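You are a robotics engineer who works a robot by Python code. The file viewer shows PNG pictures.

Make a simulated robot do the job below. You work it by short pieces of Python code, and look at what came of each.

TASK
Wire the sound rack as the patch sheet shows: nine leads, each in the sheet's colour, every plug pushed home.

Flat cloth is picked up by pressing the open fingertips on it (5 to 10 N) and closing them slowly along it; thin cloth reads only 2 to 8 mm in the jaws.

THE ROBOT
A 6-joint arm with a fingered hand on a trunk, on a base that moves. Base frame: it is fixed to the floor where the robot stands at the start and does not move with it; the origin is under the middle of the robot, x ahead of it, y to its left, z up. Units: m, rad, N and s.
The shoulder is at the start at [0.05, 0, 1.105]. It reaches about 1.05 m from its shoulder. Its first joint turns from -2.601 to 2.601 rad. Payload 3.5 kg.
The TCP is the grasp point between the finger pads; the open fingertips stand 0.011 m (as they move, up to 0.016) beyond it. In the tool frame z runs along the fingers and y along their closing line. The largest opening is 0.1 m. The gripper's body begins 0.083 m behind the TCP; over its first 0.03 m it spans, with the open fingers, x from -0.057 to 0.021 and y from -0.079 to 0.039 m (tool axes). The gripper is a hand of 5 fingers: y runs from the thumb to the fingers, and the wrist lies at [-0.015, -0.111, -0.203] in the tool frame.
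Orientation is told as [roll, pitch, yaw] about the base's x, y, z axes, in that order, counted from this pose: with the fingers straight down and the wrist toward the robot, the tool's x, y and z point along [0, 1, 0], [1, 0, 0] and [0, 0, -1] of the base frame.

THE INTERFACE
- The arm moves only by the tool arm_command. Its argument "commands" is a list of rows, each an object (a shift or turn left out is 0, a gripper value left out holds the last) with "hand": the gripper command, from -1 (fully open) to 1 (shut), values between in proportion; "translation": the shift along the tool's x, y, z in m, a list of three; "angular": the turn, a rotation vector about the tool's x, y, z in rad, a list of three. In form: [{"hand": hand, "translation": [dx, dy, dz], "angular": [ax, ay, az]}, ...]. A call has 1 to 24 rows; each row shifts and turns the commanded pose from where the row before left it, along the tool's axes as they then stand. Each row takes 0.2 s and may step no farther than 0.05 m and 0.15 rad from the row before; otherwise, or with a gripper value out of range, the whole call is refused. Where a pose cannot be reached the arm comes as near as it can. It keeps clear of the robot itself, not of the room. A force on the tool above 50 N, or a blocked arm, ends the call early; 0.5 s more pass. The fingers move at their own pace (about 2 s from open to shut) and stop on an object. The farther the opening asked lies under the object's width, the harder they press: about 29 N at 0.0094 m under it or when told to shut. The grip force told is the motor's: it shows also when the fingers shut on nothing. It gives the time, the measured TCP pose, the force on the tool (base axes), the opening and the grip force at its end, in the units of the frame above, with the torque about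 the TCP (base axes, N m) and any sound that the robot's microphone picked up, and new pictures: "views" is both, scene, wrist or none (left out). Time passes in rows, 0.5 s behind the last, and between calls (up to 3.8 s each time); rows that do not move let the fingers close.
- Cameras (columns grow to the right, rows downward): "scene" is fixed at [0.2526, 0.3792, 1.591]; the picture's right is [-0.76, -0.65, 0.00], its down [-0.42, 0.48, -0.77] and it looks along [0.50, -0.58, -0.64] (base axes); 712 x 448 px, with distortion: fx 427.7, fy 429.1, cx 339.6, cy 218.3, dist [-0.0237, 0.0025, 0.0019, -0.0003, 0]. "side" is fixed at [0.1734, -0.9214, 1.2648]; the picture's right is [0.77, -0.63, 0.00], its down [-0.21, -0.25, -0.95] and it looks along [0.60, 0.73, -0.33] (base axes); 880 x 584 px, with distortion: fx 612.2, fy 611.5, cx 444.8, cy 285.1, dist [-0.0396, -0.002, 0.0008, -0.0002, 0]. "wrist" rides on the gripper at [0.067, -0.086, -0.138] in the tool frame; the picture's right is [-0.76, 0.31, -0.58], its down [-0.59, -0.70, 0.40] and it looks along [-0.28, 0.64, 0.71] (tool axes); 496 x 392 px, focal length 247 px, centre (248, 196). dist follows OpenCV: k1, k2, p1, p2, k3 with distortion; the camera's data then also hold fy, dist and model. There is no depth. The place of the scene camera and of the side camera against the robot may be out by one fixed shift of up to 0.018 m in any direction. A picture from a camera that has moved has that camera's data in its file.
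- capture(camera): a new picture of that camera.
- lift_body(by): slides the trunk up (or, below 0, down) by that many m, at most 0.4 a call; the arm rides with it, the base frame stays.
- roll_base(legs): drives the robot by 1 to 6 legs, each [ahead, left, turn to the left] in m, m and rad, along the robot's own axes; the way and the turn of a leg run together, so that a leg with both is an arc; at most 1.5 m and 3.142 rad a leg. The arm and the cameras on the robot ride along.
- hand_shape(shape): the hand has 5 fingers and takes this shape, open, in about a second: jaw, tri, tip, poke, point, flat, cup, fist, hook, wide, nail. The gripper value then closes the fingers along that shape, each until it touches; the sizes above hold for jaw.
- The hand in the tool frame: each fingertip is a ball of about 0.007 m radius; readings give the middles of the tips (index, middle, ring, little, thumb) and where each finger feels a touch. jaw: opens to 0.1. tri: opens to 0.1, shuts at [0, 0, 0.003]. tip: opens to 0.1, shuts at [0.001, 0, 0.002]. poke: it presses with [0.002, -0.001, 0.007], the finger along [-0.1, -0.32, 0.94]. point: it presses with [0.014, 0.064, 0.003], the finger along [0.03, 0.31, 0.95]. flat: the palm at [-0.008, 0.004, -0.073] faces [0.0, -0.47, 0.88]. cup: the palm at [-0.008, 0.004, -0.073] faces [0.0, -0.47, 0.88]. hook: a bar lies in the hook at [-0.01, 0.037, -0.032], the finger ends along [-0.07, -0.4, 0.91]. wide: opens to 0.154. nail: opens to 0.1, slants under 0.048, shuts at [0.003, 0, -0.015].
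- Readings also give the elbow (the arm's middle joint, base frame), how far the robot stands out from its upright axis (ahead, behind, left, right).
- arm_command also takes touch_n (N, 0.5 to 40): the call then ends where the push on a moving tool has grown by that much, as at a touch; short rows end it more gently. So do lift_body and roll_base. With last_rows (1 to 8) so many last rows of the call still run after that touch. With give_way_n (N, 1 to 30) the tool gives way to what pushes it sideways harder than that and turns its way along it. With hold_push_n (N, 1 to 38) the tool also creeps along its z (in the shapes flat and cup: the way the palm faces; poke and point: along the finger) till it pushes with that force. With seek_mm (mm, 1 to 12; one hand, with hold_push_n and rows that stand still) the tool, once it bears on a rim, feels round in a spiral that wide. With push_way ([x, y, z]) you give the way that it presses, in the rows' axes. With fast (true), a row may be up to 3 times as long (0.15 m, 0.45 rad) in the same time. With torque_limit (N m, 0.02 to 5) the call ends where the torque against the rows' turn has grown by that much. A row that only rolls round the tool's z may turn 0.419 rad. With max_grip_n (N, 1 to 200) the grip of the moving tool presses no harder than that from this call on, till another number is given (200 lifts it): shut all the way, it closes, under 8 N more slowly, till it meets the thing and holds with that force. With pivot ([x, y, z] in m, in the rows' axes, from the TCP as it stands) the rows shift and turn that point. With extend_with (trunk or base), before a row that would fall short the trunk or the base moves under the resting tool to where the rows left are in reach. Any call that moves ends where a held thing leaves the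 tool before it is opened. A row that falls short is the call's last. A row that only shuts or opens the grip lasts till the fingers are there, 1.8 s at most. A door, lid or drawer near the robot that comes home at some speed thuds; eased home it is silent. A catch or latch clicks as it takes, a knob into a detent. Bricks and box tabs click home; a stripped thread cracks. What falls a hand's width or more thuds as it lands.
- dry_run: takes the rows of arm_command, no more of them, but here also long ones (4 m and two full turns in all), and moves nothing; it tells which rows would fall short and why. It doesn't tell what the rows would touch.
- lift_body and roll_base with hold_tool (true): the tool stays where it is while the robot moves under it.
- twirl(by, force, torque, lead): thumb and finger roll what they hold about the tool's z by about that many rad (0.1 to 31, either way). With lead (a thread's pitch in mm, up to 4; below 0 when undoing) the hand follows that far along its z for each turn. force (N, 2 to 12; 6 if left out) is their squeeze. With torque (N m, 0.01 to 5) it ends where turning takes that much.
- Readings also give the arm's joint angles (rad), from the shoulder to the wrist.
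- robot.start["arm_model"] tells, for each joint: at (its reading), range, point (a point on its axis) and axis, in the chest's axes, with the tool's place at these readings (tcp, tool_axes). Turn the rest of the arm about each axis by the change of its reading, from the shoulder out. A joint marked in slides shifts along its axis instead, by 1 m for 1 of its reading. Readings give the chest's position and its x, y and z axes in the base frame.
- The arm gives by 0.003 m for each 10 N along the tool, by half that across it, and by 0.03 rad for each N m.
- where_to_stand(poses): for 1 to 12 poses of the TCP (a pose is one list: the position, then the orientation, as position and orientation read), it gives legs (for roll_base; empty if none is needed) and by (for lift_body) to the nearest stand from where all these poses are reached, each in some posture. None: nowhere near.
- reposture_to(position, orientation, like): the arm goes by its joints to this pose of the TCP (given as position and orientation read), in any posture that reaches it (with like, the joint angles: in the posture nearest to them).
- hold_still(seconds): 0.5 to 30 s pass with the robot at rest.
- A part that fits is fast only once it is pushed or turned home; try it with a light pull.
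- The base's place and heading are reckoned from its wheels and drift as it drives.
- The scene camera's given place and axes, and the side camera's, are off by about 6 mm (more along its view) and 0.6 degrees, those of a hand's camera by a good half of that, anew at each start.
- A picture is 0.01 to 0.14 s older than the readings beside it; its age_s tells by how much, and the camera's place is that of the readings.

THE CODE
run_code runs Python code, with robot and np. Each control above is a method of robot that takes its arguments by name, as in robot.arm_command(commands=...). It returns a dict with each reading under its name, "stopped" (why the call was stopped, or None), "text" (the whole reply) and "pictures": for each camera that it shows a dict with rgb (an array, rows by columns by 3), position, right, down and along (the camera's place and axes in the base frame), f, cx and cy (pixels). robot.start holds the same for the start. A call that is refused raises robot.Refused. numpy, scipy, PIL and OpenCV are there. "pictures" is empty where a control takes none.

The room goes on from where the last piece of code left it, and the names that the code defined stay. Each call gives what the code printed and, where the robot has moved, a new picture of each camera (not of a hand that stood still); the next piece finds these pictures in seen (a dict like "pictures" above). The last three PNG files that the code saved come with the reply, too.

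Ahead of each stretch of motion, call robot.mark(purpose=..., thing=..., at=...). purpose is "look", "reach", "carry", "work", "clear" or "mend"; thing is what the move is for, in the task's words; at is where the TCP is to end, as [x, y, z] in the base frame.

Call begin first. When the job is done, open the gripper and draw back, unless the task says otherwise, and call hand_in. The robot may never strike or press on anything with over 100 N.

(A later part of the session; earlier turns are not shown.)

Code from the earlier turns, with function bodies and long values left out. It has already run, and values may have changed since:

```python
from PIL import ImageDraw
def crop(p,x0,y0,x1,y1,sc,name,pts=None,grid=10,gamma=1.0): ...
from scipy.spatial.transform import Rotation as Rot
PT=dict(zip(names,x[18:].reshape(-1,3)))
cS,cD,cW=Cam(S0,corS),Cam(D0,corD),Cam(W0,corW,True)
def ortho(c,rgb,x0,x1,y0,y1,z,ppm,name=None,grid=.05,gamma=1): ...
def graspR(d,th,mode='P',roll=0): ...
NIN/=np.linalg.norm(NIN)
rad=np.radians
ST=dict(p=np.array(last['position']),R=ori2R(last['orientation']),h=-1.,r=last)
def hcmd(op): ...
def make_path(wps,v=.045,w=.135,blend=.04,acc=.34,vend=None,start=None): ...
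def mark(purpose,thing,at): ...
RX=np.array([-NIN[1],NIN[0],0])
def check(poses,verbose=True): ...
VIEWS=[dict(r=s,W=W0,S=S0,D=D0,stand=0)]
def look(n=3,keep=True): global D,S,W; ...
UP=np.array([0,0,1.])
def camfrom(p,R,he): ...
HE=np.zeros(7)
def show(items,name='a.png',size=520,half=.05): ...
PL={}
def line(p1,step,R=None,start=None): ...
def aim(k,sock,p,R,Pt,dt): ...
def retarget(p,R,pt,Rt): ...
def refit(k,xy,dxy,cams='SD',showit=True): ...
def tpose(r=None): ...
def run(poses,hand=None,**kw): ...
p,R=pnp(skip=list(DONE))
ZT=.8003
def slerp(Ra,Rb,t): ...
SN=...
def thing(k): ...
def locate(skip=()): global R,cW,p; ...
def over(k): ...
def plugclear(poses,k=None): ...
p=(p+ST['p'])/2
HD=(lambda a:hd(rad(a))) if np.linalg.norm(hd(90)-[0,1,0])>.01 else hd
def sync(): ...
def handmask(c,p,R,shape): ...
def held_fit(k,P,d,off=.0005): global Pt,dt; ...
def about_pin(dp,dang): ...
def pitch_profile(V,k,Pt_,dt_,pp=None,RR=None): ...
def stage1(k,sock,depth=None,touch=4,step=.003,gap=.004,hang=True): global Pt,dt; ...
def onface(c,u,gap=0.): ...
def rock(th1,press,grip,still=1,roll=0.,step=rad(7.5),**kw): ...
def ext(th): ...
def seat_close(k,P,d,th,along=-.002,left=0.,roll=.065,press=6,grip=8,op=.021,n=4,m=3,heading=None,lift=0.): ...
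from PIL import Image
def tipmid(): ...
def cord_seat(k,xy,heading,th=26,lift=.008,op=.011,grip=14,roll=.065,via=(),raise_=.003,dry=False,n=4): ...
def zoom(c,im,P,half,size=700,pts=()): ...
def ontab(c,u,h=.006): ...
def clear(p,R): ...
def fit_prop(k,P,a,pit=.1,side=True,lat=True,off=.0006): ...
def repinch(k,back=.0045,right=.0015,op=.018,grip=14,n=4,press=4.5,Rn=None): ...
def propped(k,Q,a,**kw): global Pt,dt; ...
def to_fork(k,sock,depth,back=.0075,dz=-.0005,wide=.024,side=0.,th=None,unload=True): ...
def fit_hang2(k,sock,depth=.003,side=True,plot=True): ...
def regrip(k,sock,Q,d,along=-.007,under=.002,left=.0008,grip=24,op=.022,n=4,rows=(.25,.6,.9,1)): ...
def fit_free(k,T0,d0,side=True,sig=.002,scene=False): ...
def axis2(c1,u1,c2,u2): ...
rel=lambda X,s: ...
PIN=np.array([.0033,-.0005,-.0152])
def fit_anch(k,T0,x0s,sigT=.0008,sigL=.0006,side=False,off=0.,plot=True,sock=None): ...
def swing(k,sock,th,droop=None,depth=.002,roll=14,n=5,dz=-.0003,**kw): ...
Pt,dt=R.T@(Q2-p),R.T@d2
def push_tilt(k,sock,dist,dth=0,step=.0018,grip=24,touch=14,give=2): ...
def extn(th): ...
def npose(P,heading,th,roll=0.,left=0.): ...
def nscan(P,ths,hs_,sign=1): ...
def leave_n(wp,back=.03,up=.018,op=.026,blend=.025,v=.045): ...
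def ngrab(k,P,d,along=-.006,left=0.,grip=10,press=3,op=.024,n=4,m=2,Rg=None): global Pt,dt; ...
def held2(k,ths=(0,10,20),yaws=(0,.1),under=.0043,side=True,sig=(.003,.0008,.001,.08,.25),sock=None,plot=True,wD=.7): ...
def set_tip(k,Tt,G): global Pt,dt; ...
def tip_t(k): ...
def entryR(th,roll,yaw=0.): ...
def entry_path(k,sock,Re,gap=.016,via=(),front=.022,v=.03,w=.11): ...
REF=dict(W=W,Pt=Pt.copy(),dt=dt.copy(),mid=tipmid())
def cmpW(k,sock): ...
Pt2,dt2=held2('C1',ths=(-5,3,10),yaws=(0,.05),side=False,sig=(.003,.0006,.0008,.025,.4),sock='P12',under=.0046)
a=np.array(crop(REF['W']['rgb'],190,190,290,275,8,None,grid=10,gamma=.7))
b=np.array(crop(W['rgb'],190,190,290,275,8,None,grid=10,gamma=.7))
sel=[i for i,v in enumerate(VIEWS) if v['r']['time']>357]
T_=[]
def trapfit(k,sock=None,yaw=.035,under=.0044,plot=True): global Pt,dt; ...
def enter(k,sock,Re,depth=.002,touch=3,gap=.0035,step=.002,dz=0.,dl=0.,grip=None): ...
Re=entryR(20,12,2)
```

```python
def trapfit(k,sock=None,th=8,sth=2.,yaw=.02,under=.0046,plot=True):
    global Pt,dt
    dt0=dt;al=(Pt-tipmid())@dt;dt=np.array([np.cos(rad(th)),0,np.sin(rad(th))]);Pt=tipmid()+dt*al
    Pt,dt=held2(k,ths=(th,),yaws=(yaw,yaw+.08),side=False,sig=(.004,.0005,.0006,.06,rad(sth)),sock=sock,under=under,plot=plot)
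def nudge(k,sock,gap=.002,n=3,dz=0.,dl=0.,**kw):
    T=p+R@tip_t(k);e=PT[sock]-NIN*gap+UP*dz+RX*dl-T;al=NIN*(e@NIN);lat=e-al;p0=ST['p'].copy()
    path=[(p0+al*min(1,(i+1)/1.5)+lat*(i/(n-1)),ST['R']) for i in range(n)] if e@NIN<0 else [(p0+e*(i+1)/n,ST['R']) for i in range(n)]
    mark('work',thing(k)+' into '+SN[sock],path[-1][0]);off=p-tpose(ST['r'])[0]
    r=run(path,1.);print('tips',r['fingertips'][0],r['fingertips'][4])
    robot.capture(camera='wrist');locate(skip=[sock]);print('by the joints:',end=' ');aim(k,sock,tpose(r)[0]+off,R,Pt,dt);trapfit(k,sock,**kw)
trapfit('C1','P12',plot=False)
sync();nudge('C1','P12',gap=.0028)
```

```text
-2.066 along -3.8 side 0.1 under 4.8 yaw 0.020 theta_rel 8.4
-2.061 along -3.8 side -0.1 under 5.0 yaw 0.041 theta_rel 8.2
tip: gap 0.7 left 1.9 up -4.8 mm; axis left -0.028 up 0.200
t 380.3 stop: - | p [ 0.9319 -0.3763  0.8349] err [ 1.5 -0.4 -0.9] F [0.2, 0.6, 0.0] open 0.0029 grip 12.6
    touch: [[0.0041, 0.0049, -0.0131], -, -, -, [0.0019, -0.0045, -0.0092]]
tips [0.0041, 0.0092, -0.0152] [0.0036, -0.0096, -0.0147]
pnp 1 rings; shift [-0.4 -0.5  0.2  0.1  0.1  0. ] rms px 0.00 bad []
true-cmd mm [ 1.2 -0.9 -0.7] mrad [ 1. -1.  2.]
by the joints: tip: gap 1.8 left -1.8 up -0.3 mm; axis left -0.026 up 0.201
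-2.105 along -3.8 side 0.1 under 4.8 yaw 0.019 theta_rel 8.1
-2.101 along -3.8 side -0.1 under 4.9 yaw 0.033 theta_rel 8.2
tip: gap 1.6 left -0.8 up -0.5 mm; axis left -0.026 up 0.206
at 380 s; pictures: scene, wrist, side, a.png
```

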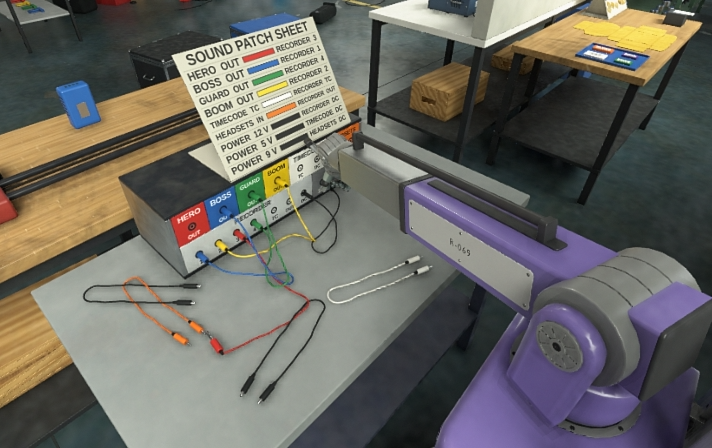

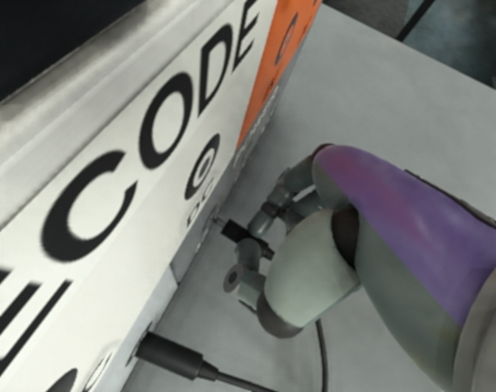

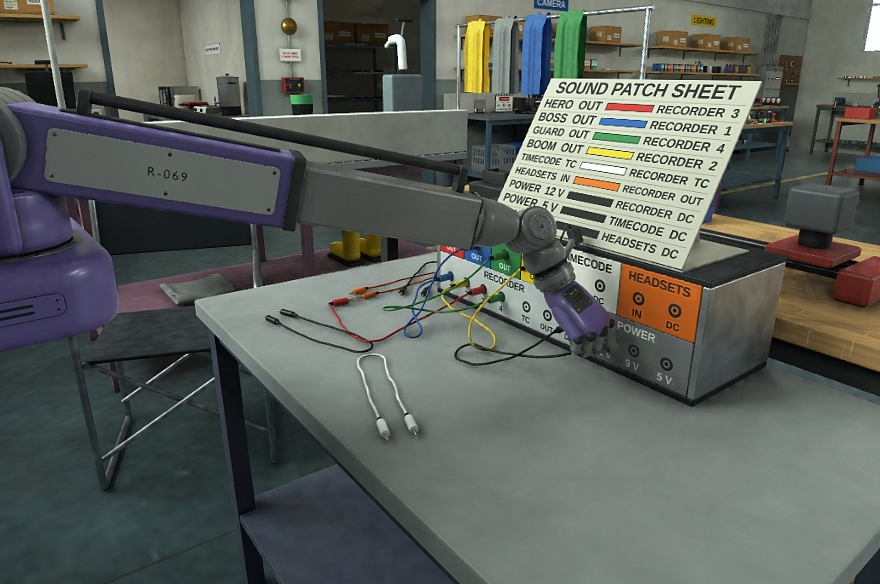

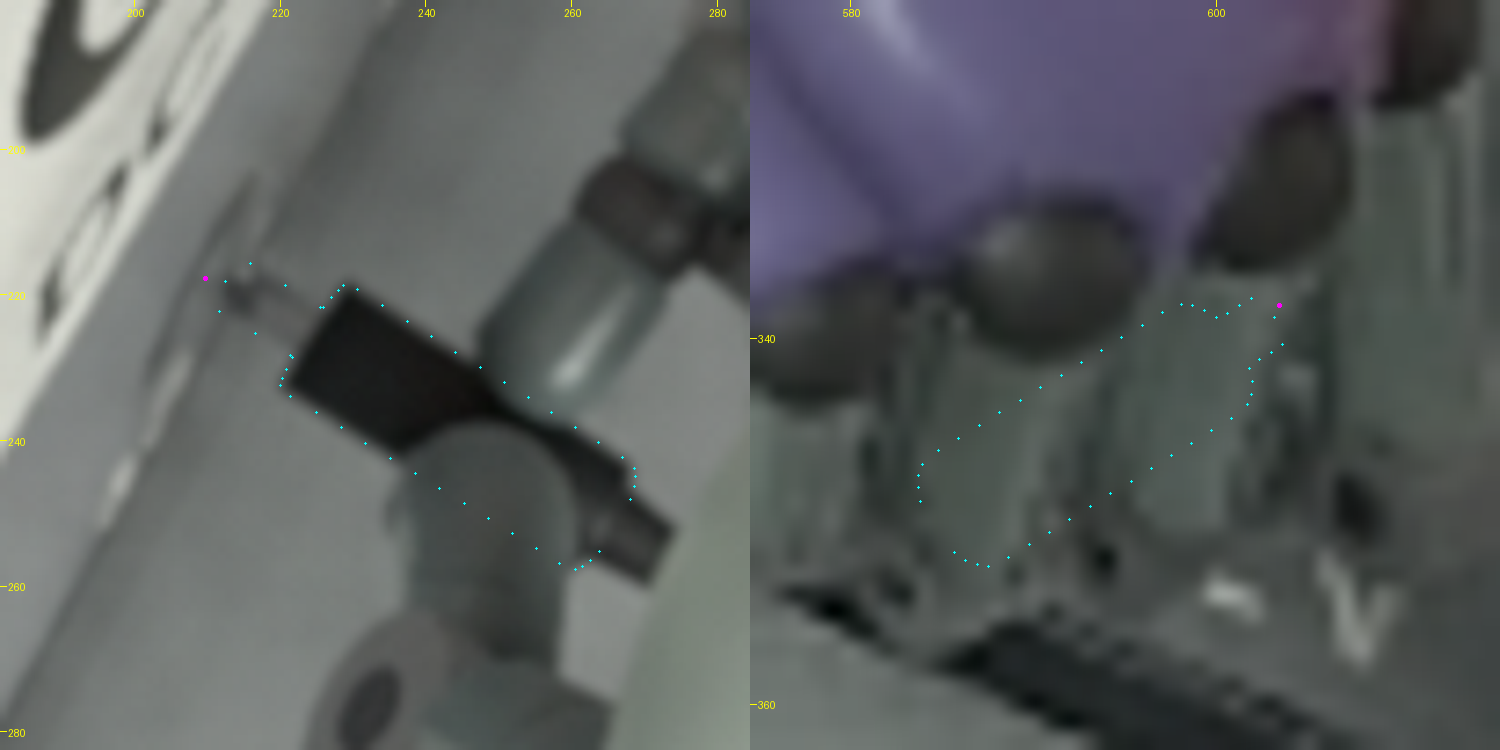

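```python
def go_in(k,sock,depth=.0025,touch=3,step=.0018,extra=.001,**kw):
    T=p+R@tip_t(k);e=PT[sock]-T;g=e@NIN;lat=e-NIN*g;p0=ST['p'].copy();L=g+depth+extra;n=max(2,int(np.ceil(L/step)))
    path=[(p0+lat*min(1,(i+1)/max(1,g/step))+NIN*L*(i+1)/n,ST['R']) for i in range(n)]
    mark('work',thing(k)+' into '+SN[sock],path[-1][0]);off=p-tpose(ST['r'])[0]
    r=run(path,1.,touch_n=touch);print('tips',r['fingertips'][0],r['fingertips'][4],r['wrist_torque'])
    robot.capture(camera='wrist');locate(skip=[sock]);print('by the joints:',end=' ');aim(k,sock,tpose(r)[0]+off,R,Pt,dt);trapfit(k,sock,**kw)
    print('lens',rel(p+R@np.array([.067,-.086,-.138]),sock))
go_in('C1','P12')
```

```text
t 381.6 stop: stopped in row 3: the force on the tool changed by as much as was asked; th | p [ 0.9331 -0.3756  0.8368] err [-2.4 -0.2  0.6] F [-0.8, 0.3, 0.0] open 0.0029 grip 16.5
    touch: [[0.0027, 0.0071, -0.01], -, -, -, [-0.0004, -0.0032, -0.0095]]
tips [0.0065, 0.0098, -0.0139] [0.002, -0.0095, -0.0166] [0.03, -0.01, 0.03]
pnp 1 rings; shift [ 0.8  0.5 -0.1 -0.1 -0.2 -0. ] rms px 0.00 bad []
true-cmd mm [0.8 0.2 0.4] mrad [-1. -2.  2.]
by the joints: tip: gap 0.4 left 0.0 up 1.4 mm; axis left -0.026 up 0.206
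-1.032 along -5.0 side -0.0 under 4.8 yaw 0.023 theta_rel 7.8
-1.032 along -5.0 side -0.0 under 4.8 yaw 0.023 theta_rel 7.9
tip: gap -2.2 left 0.6 up 1.9 mm; axis left -0.031 up 0.210
lens [ 14.7  57.5 151.7]
at 384 s; pictures: scene, wrist, side, a.png
```

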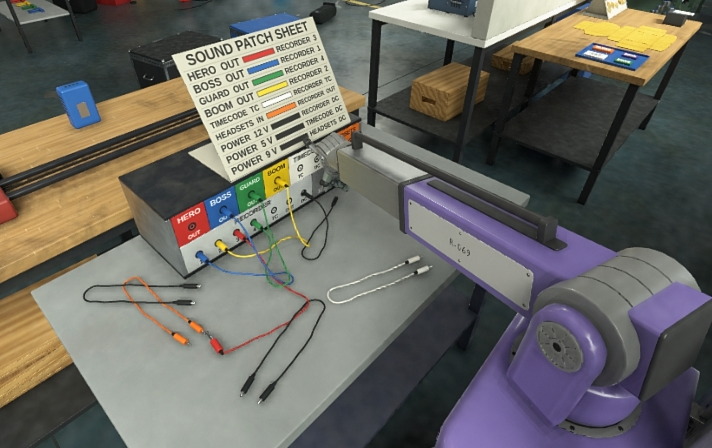

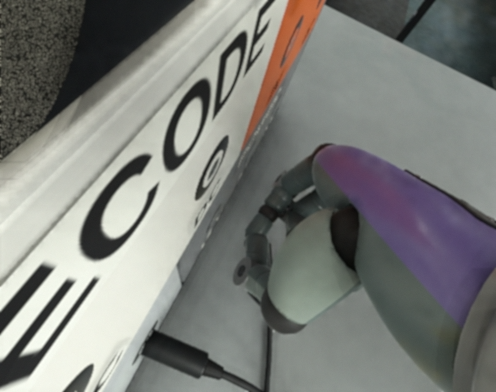

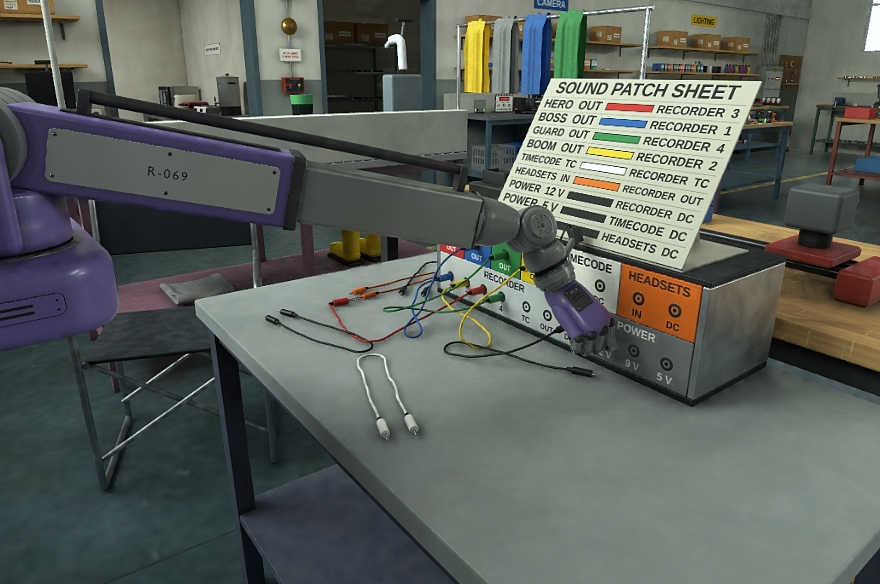

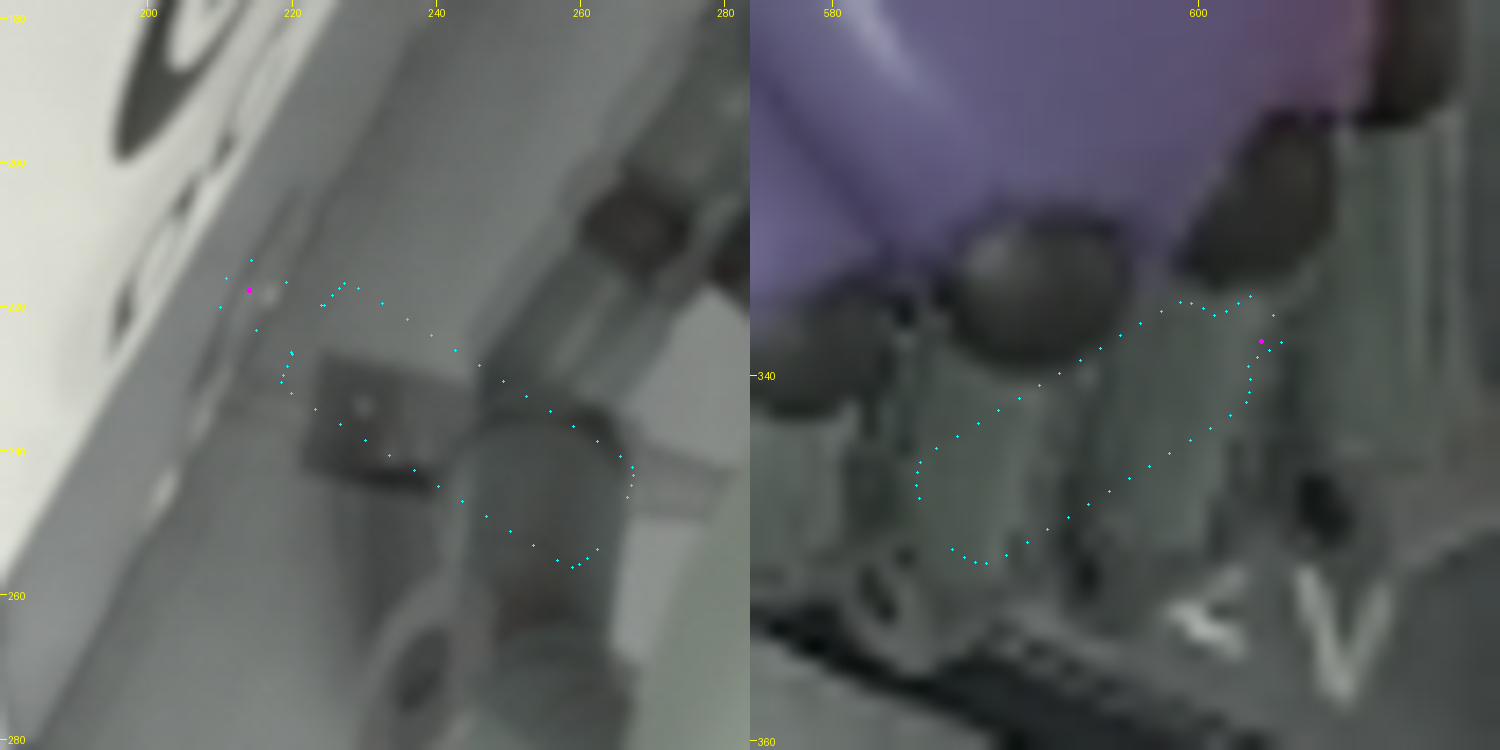

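```python
look()
a,b=ontab(cD,(572,369.5)),ontab(cD,(595,374.5));print(a,b)
it=refit('C1',(a+b)[:2]/2,(b-a)[:2],'SD');show(it)
P,d=PL['C1'];print(np.degrees(np.arctan2(d[1],d[0])))
nscan(P-d*.007,[15,20,25,30,35],[-55,-45,-35,-25,-15])
Image.fromarray(np.hstack([np.array(ortho(cD,D['rgb'],.72,.98,-.45,-.12,ZT+.002,2400,gamma=.8)),np.array(ortho(cS,S['rgb'],.72,.98,-.45,-.12,ZT+.002,2400,gamma=.8))])).save('b.png')
```

```text
[ 0.9035 -0.3646  0.8063] [ 0.9184 -0.4001  0.8063]
C1 [ 0.9103 -0.3791  0.8059] [ 0.3814 -0.9244  0.    ]
-67.57752318609718
                   -55               -45               -35               -25               -15
 15    -0.02/3  -42   5   0.09/3  -20   1   0.19/3  -16   1   0.30/3  -16   6   0.39/3  -13   8
 20     0.02/3  -32  -7   0.14/3  -16  -9   0.25/3  -16  -4   0.36/3  -15   6   0.46/3   -0   9
 25     0.07/3  -24 -19   0.19/3  -16 -19   0.31/3  -16  -5   0.41/3   -3   6   0.51/3   12  11
 30     0.10/3  -16 -31   0.23/3  -16 -24   0.35/3   -6  -2   0.46/3    9   7   0.56/1   25  13
 35     0.13/3  -16 -40   0.27/3  -10 -21   0.39/3    5   4   0.51/3   21   8   0.54/1   37  15
at 384 s; pictures: a.png, b.png
```

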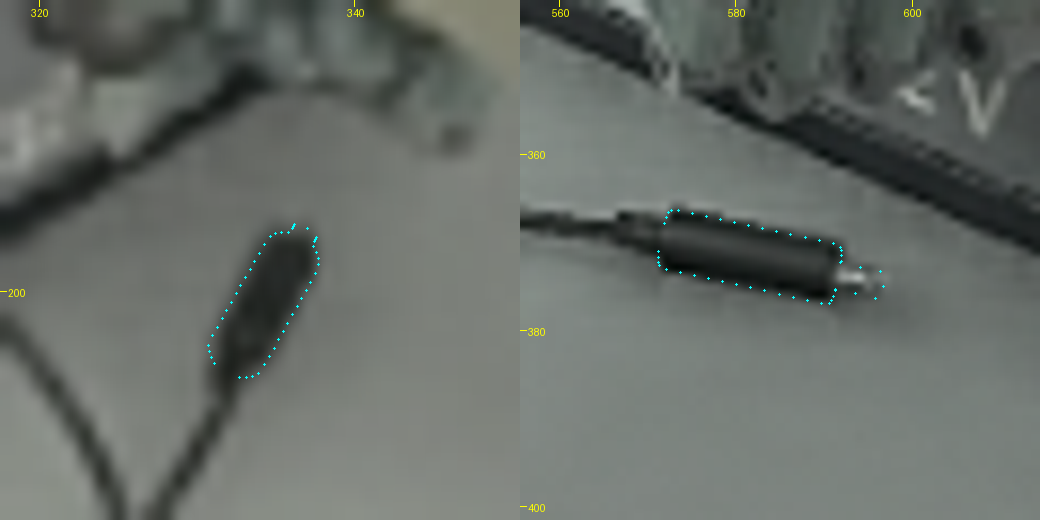

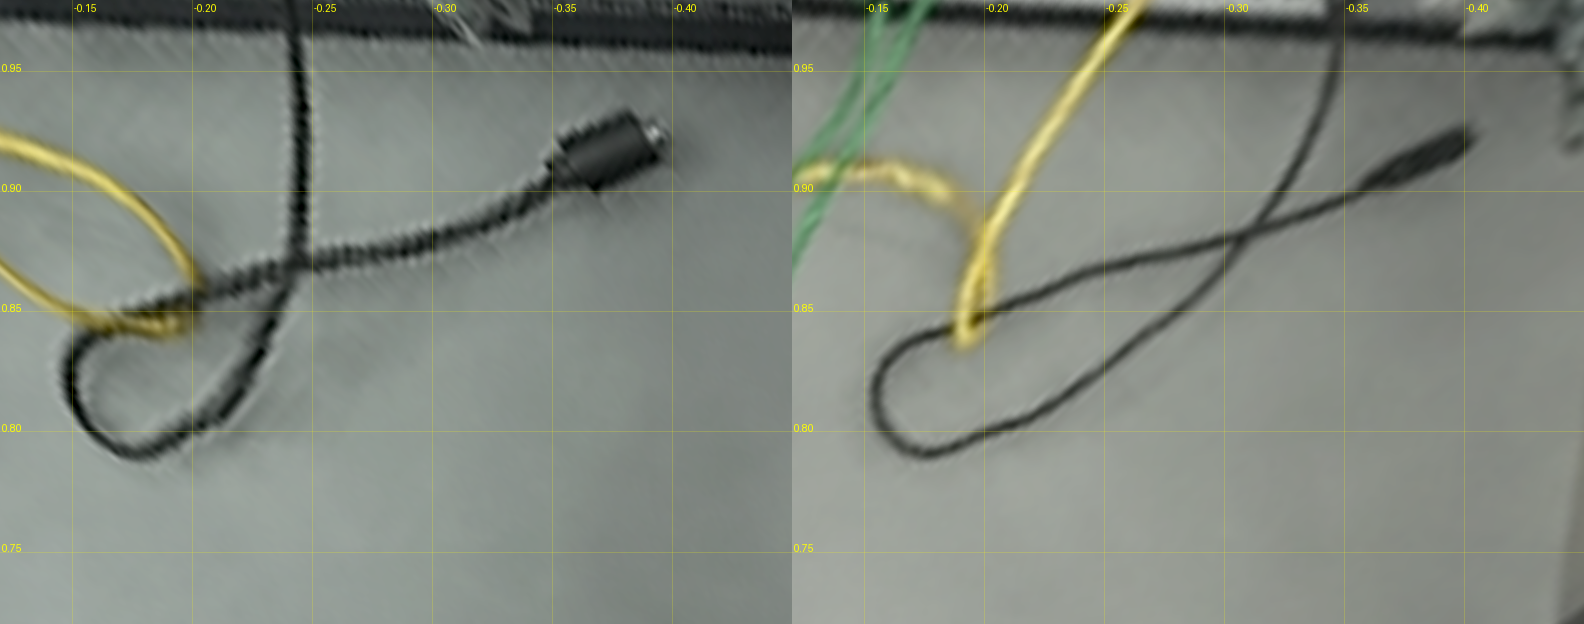

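```python
sync();pg,Rg=npose(P-d*.001,-26,32)
path=make_path([(ST['p']-NIN*.022+[0,-.003,.002],slerp(ST['R'],Rg,.6)),(pg+[0,0,.024],Rg),(pg+[0,0,.011],Rg)],blend=.015,acc=.25,v=.025,w=.11)
check(path);plugclear(path);print([round(clear(*q)[1].min()*1e3) for q in path])
mark('mend',thing('C1'),path[-1][0])
r=run(path,hcmd(.029),max_grip_n=8);ST['h']=hcmd(.029)
robot.capture(camera='wrist');P,d=over('C1');print(P,d,np.degrees(np.arctan2(d[1],d[0])))
```

```text
9 rows; margin 0.141 (joint 4, row 0) max step [0.02 0.02 0.   0.01 0.09 0.03 0.15] end [ 0.26  1.24  0.    0.24  2.25  1.04 -0.8 ] | table 0.014 (8, 9) rack 0.008 (0, 16)
gap to seated plugs 0.009, pin to rack 9.000
[8, 11, 14, 17, 18, 13, 10, 9, 9]
t 386.0 stop: - | p [ 0.9138 -0.3823  0.8048] err [-0.7 -1.4 -1. ] F [0.0, 0.2, -0.2] open 0.0285 grip 0.1
pnp 3 rings; shift [-0.6  0.1  1.  -0.6  0.2  0.7] rms px 0.04 bad []
true-cmd mm [-1.3 -1.3 -0. ] mrad [ 2.  6. -3.]
planned plug from pinch along/left/up mm [  0.2   1.6 -14.6] turn -0.0
seen plug from pinch along/left/up mm [  1.9   1.1 -14.6] turn 0.034
[ 0.9104 -0.3808  0.8059] [ 0.4126 -0.9109  0.    ] -65.62879769926172
at 386 s; pictures: scene, wrist, side, a.png
```

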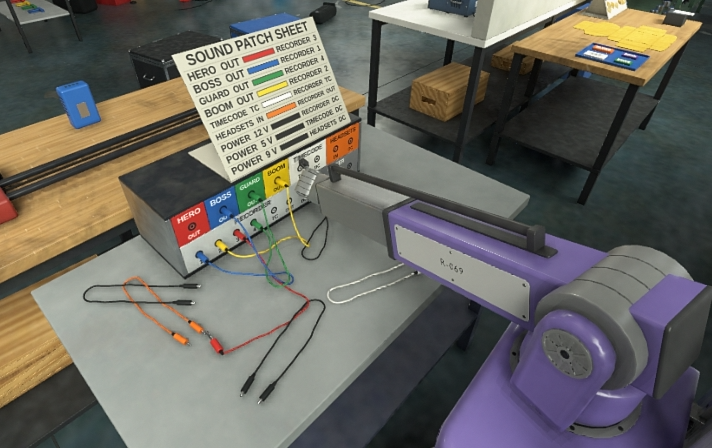

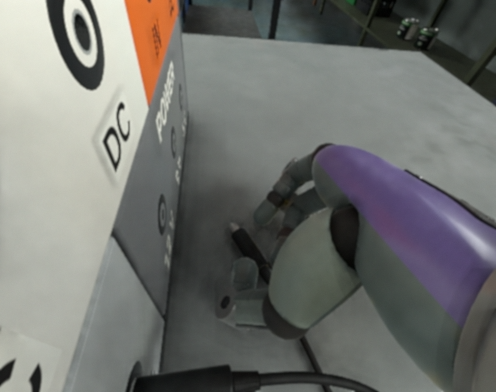

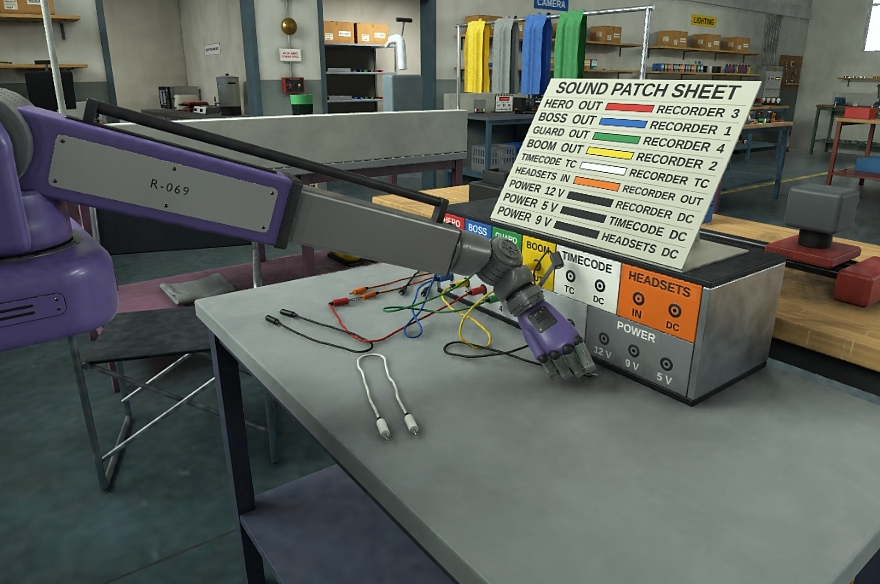

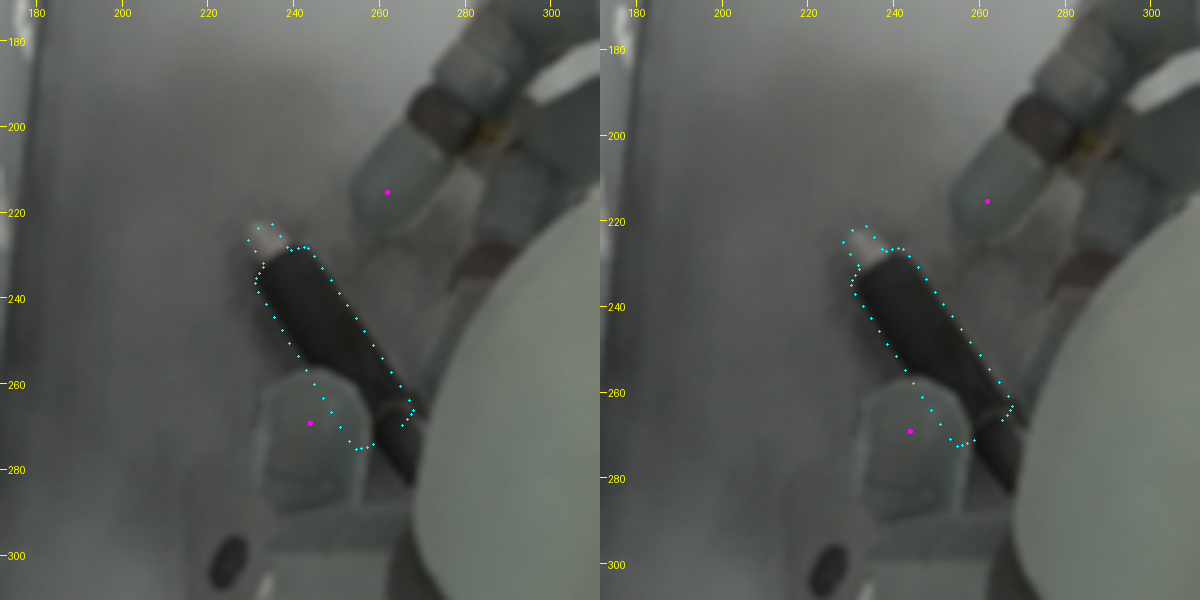

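```python
ngrab('C1',P,d,along=-.002,grip=9,op=.029,n=5,m=1)
```

```text
t 388.6 stop: - | p [ 0.9133 -0.3809  0.7938] err [-0.8  0.9 -1. ] F [0.3, 1.1, 3.7] open 0.0061 grip 8.3
    mean force: [0.0, -0.53, 2.82]
    touch: [[0.0036, 0.006, -0.0132], -, -, -, [0.0021, -0.0065, -0.015]]
tips [0.0047, 0.0097, -0.0149] [0.0039, -0.0118, -0.0159]
pnp 3 rings; shift [ 0.2 -0.1  0.2 -0.3 -0.1  1.1] rms px 0.05 bad []
true-cmd mm [-0.6  0.7 -0.8] mrad [1. 0. 2.]
in hand [ 0.0042 -0.0002 -0.0114] [0.8317 0.2142 0.5123] under the tips by 3.4 mm
tips along from centre [0.0008, -0.005] heights [0.0088 0.0092]
at 389 s; pictures: scene, wrist, side, a.png
```

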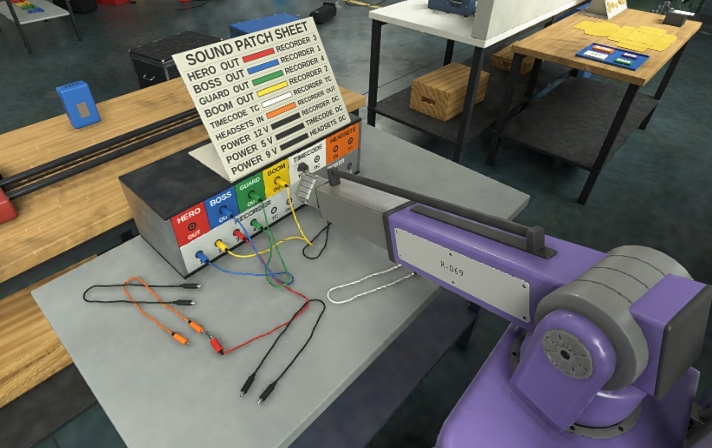

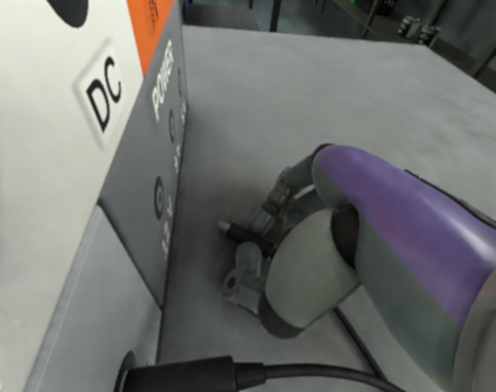

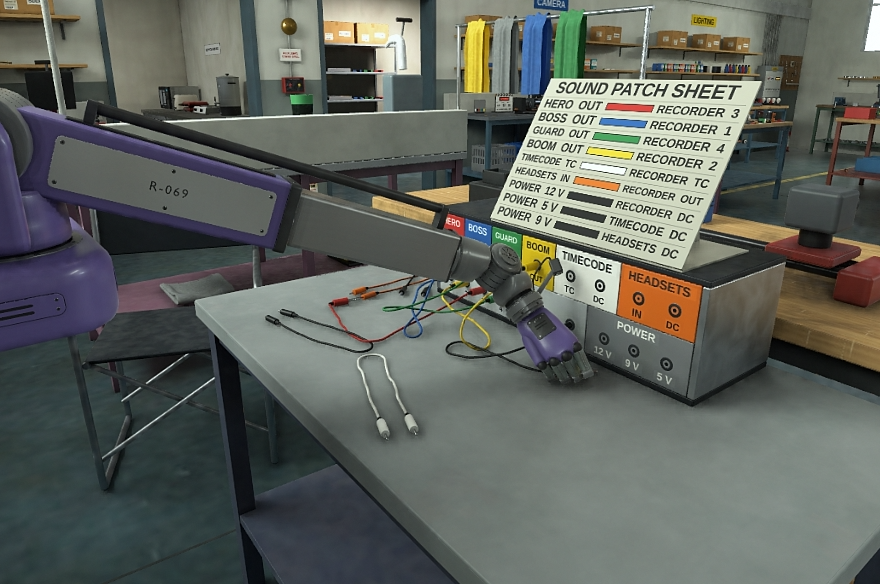

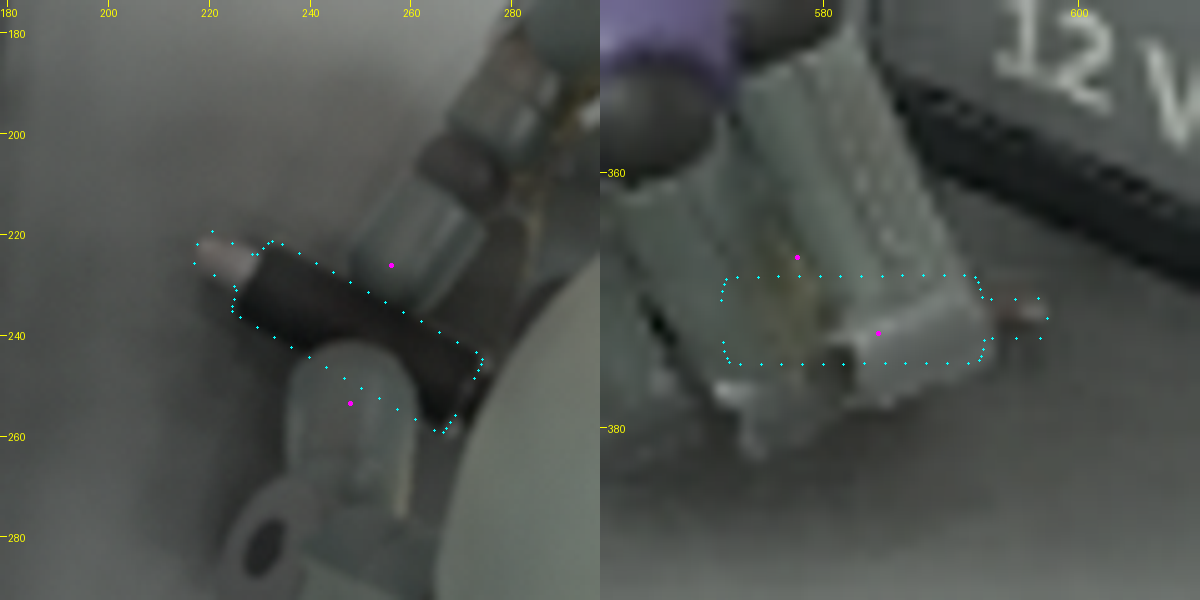

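```python
def drag(k,wps,n=6,press=1.5):
    """wps: list of (xy,heading,theta); the nails slide on the table"""
    d0=np.cross(R[:,1],UP);d0*=np.sign(d0@R[:,0]);A=np.array([[*(p+R@PIN)[:2],np.degrees(np.arctan2(d0[1],d0[0])),np.degrees(np.arccos(-R[2,2]))]]+[[*a[0],a[1],a[2]] for a in wps])
    s=np.linspace(0,1,len(A));u=(np.arange(n)+1)/n;u=u*u*(3-2*u)*.5+u*.5;path=[]
    for f in u:
        x=[np.interp(f,s,A[:,j]) for j in range(4)];q,Rq=npose(np.r_[x[:2],0],x[2],x[3]);path.append(retarget(p,R,q,Rq))
    check(path);plugclear(path);print([round(clear(*q)[1].min()*1e3) for q in path]);return path
path=drag('C1',[((.872,-.385),-30,23),((.834,-.39),-40,10)],n=7)
mark('mend',thing('C1'),path[-1][0])
r=run(path,1.,hold_push_n=1.5,push_way=[float(v) for v in path[3][1].T@[0,0,-1.]],max_grip_n=8);print('tips',r['fingertips'][0],r['fingertips'][4])
Pc=p+R@Pt
robot.capture(camera='wrist');locate();dd=R@dt;dd[2]=0;dd/=np.linalg.norm(dd)
held_fit('C1',p+R@Pt,dd,off=0.);sync()
```

```text
7 rows; margin 0.384 (joint 4, row 6) max step [0.01 0.01 0.   0.01 0.04 0.09 0.04] end [ 0.32  1.28  0.    0.25  2.48  1.43 -0.99] | table 0.005 (0, 8) rack 0.011 (0, 16)
gap to seated plugs 0.015, pin to rack 9.000
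[11, 14, 18, 19, 18, 18, 19]
t 390.5 stop: - | p [ 0.8341 -0.3901  0.7952] err [ 0.8 -0.1  1.9] F [-0.1, -0.7, 0.6] open 0.0052 grip 3.7
    touch: [[0.0032, 0.0063, -0.0139], -, -, -, [0.0029, -0.0056, -0.0125]]
tips [0.0047, 0.0097, -0.0149] [0.0026, -0.0109, -0.0151]
no rings
true-cmd mm [ 0.8 -0.1  1.9] mrad [-1. -5. -1.]
no rings
true-cmd mm [ 0.8 -0.1  1.9] mrad [-1. -5. -1.]
in hand [ 0.0038  0.0011 -0.0102] [0.9821 0.0627 0.1776] under the tips by 4.7 mm
at 391 s; pictures: scene, wrist, side, a.png
```

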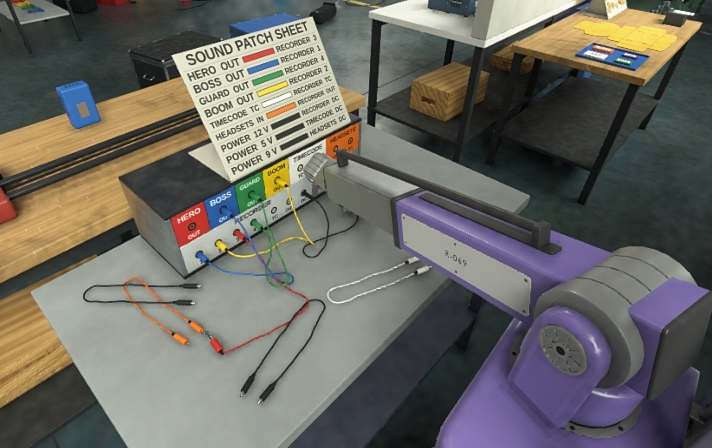

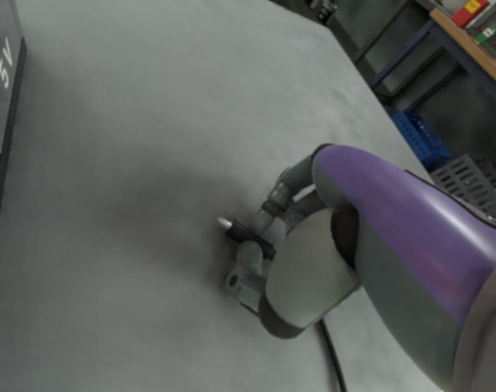

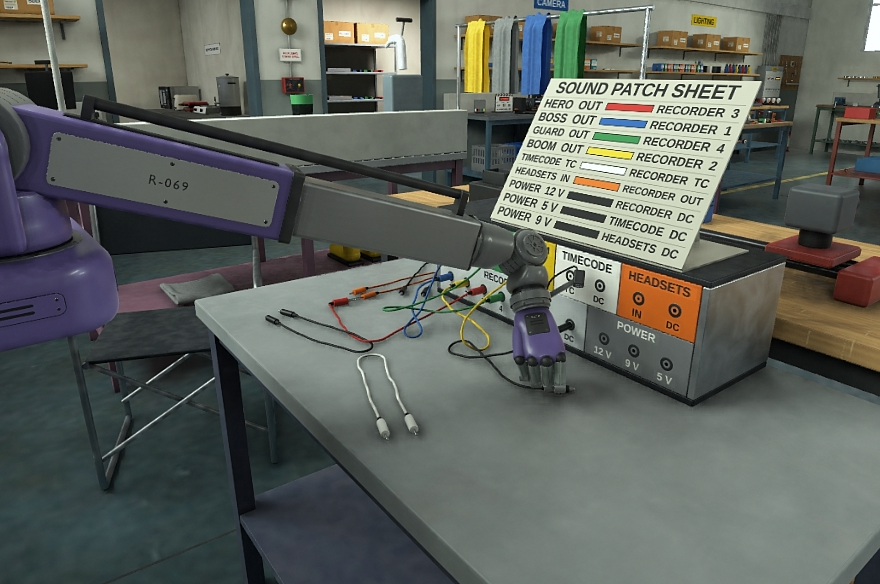

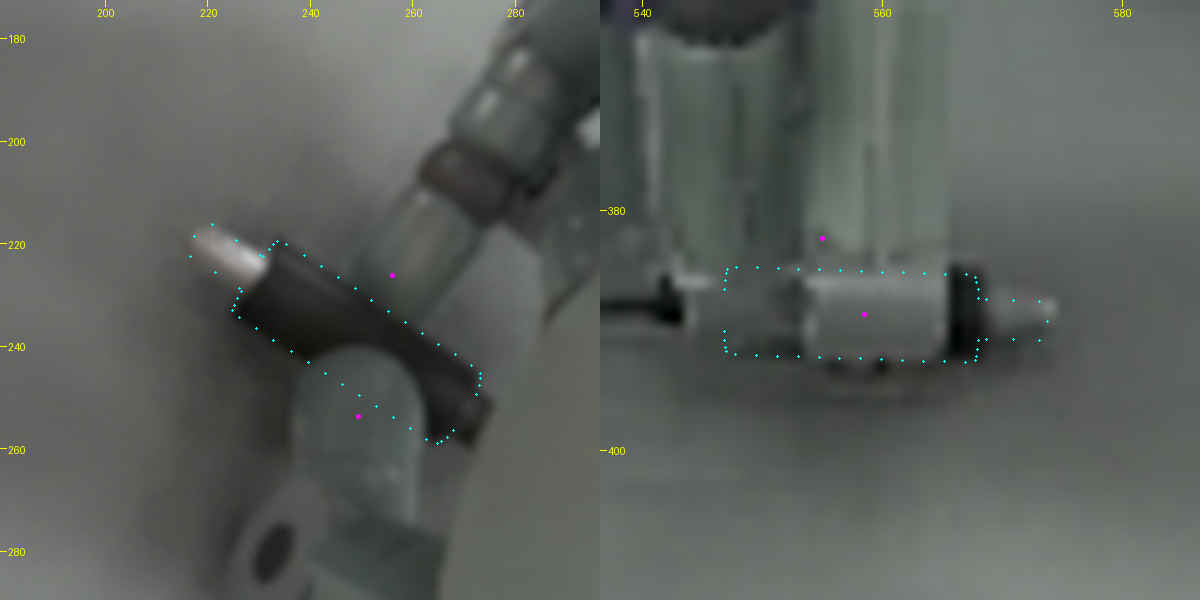

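```python
P,d=p+R@Pt,R@dt
Rg=graspR(HD(-43),rad(9));c=P-d*.0078;c[2]=ZT+extn(rad(9));p1,R1=retarget(p,R,c-Rg@PIN,Rg);p0=ST['p'].copy();e=p1-p0
path=[(p0+e*[0,0,.6],ST['R']),(p0+e*[.1,.1,1],slerp(ST['R'],R1,.3)),(p0+e*[.65,.65,1],R1),(p1,R1)]+[(p1,R1)]*4
check(path);mark('reach',thing('C1'),p1)
r=run(path,[hcmd(.0145)]*4+[1.]*4,hold_push_n=2.5,push_way=[float(v) for v in R1.T@[0,0,-1.]],max_grip_n=16);ST['h']=1.
print('tips',r['fingertips'][0],r['fingertips'][4])
held_fit('C1',P,d,off=0.);sync();t=np.array(r['fingertips']);print('tips along from centre',[round(float((t[i]-Pt)@dt),4) for i in(0,4)])
```

```text
8 rows; margin 0.364 (joint 3, row 2) max step [0.   0.   0.   0.   0.01 0.03 0.02] end [ 0.32  1.28  0.    0.26  2.5   1.48 -0.96] | table 0.010 (2, 4) rack 0.018 (2, 16)
t 393.1 stop: - | p [ 0.8296 -0.3872  0.7921] err [ 1.3 -0.6 -1.1] F [-0.2, 0.3, 3.0] open 0.0064 grip 15.9
    mean force: [-0.19, 0.83, 3.13]
    touch: [[0.0044, 0.0057, -0.0149], -, -, -, [0.002, -0.0066, -0.0151]]
tips [0.0039, 0.0099, -0.0168] [0.0037, -0.0109, -0.0165]
no rings
true-cmd mm [ 1.3 -0.6 -1.1] mrad [ 0. -4.  5.]
in hand [ 0.0092  0.0018 -0.0125] [0.9781 0.1361 0.1574] under the tips by 3.2 mm
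tips along from centre [-0.0048, -0.0078]
at 393 s; pictures: scene, wrist, side, a.png
```

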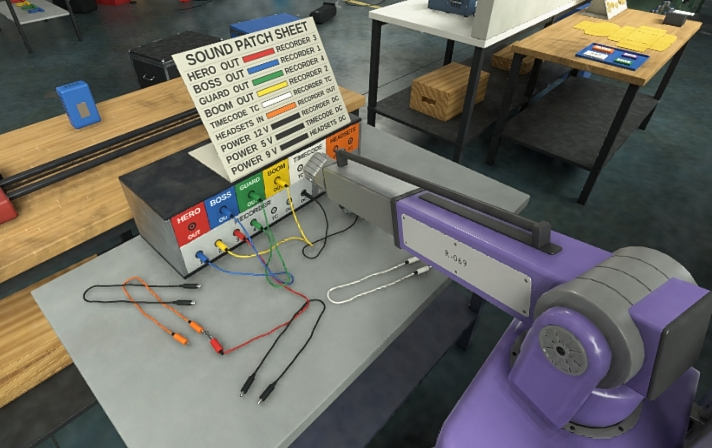

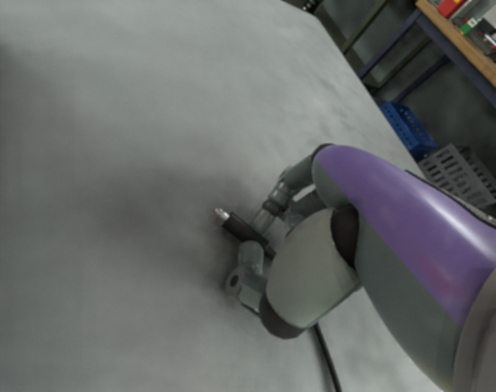

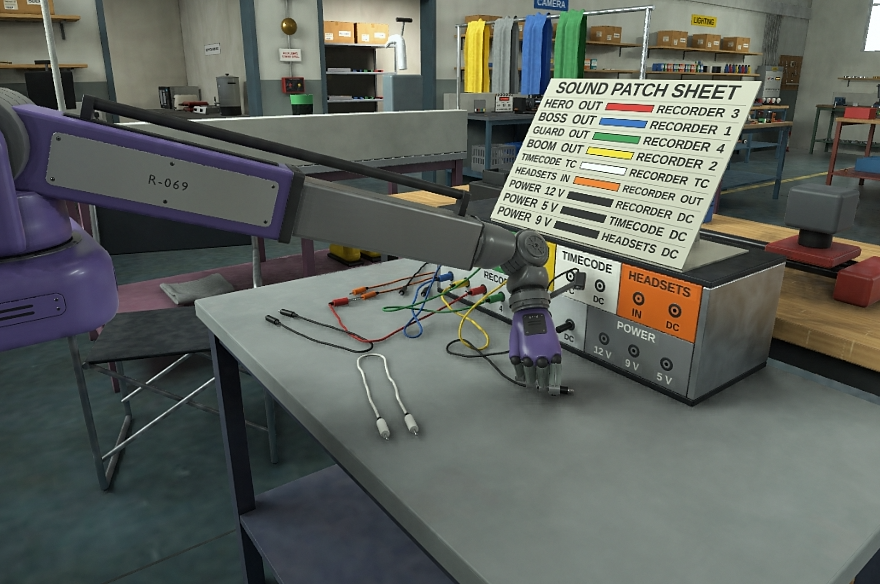

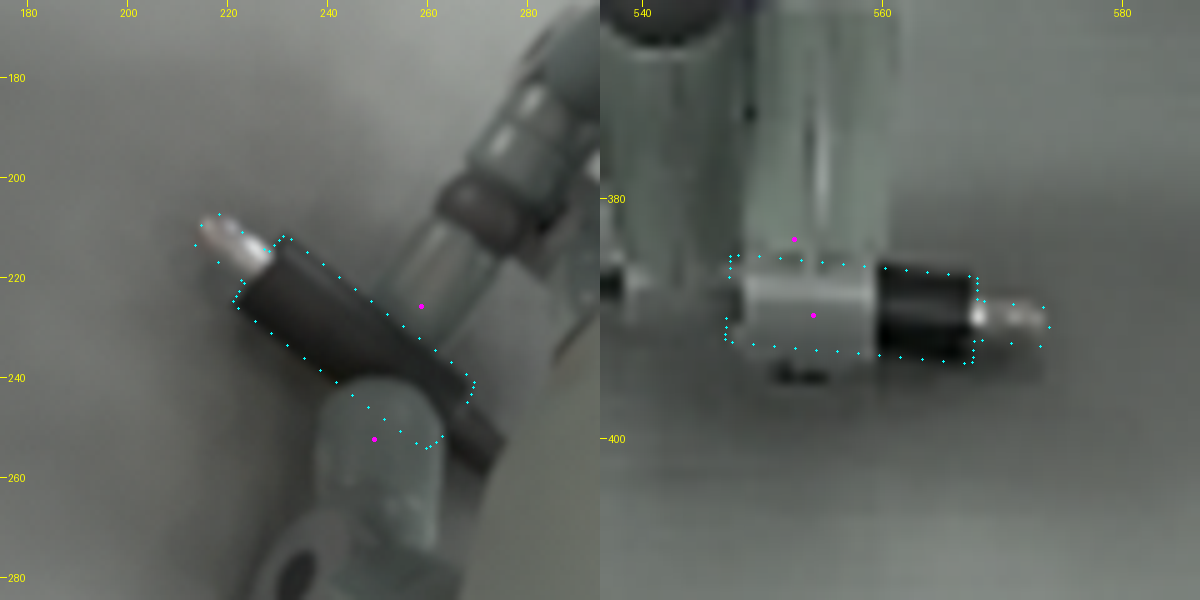

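```python
Rw=graspR(HD(-28),rad(15),roll=rad(3));pw=np.array([.848,-.385,.848])-Rw@PIN
path=make_path([(ST['p']+[0,0,.018],ST['R']),(pw,Rw)],v=.014,w=.1,blend=.012,acc=.3);check(path);plugclear(path,'C1')
mark('carry',thing('C1'),path[-1][0])
r=run(path,1.,max_grip_n=18);print('tips',r['fingertips'][0],r['fingertips'][4])
robot.capture(camera='wrist');locate()
Pt2,dt2=held2('C1',wD=1.);print(Pt2,dt2)
```

```text
7 rows; margin 0.365 (joint 4, row 1) max step [0.   0.01 0.   0.01 0.01 0.07 0.04] end [ 0.32  1.32  0.    0.21  2.48  1.26 -1.12] | table 0.013 (0, 4) rack 0.019 (0, 16)
gap to seated plugs 0.045, pin to rack 0.087
t 394.9 stop: - | p [ 0.8482 -0.3835  0.8326] err [-0.6  1.6  0.1] F [0.1, -0.1, 0.1] open 0.0063 grip 7.6
    touch: [[0.0035, 0.0074, -0.0143], -, -, -, [0.0021, -0.0064, -0.0145]]
tips [0.005, 0.0102, -0.0146] [0.0034, -0.011, -0.015]
pnp 3 rings; shift [-0.2 -1.8 -0.3 -0.1 -0.2  7. ] rms px 0.08 bad []
true-cmd mm [-0.9 -0.2 -0.2] mrad [ 5.  8. -5.]
-3.37 along -5.4 side 2.4 under 4.4 yaw 0.159 theta_rel 7.2
-3.37 along -5.4 side 2.5 under 4.6 yaw 0.156 theta_rel 7.2
-3.37 along -5.4 side 2.5 under 4.6 yaw 0.156 theta_rel 7.2
[ 0.009   0.0028 -0.0098] [0.9795 0.1587 0.1238]
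at 395 s; pictures: scene, wrist, side, a.png
```

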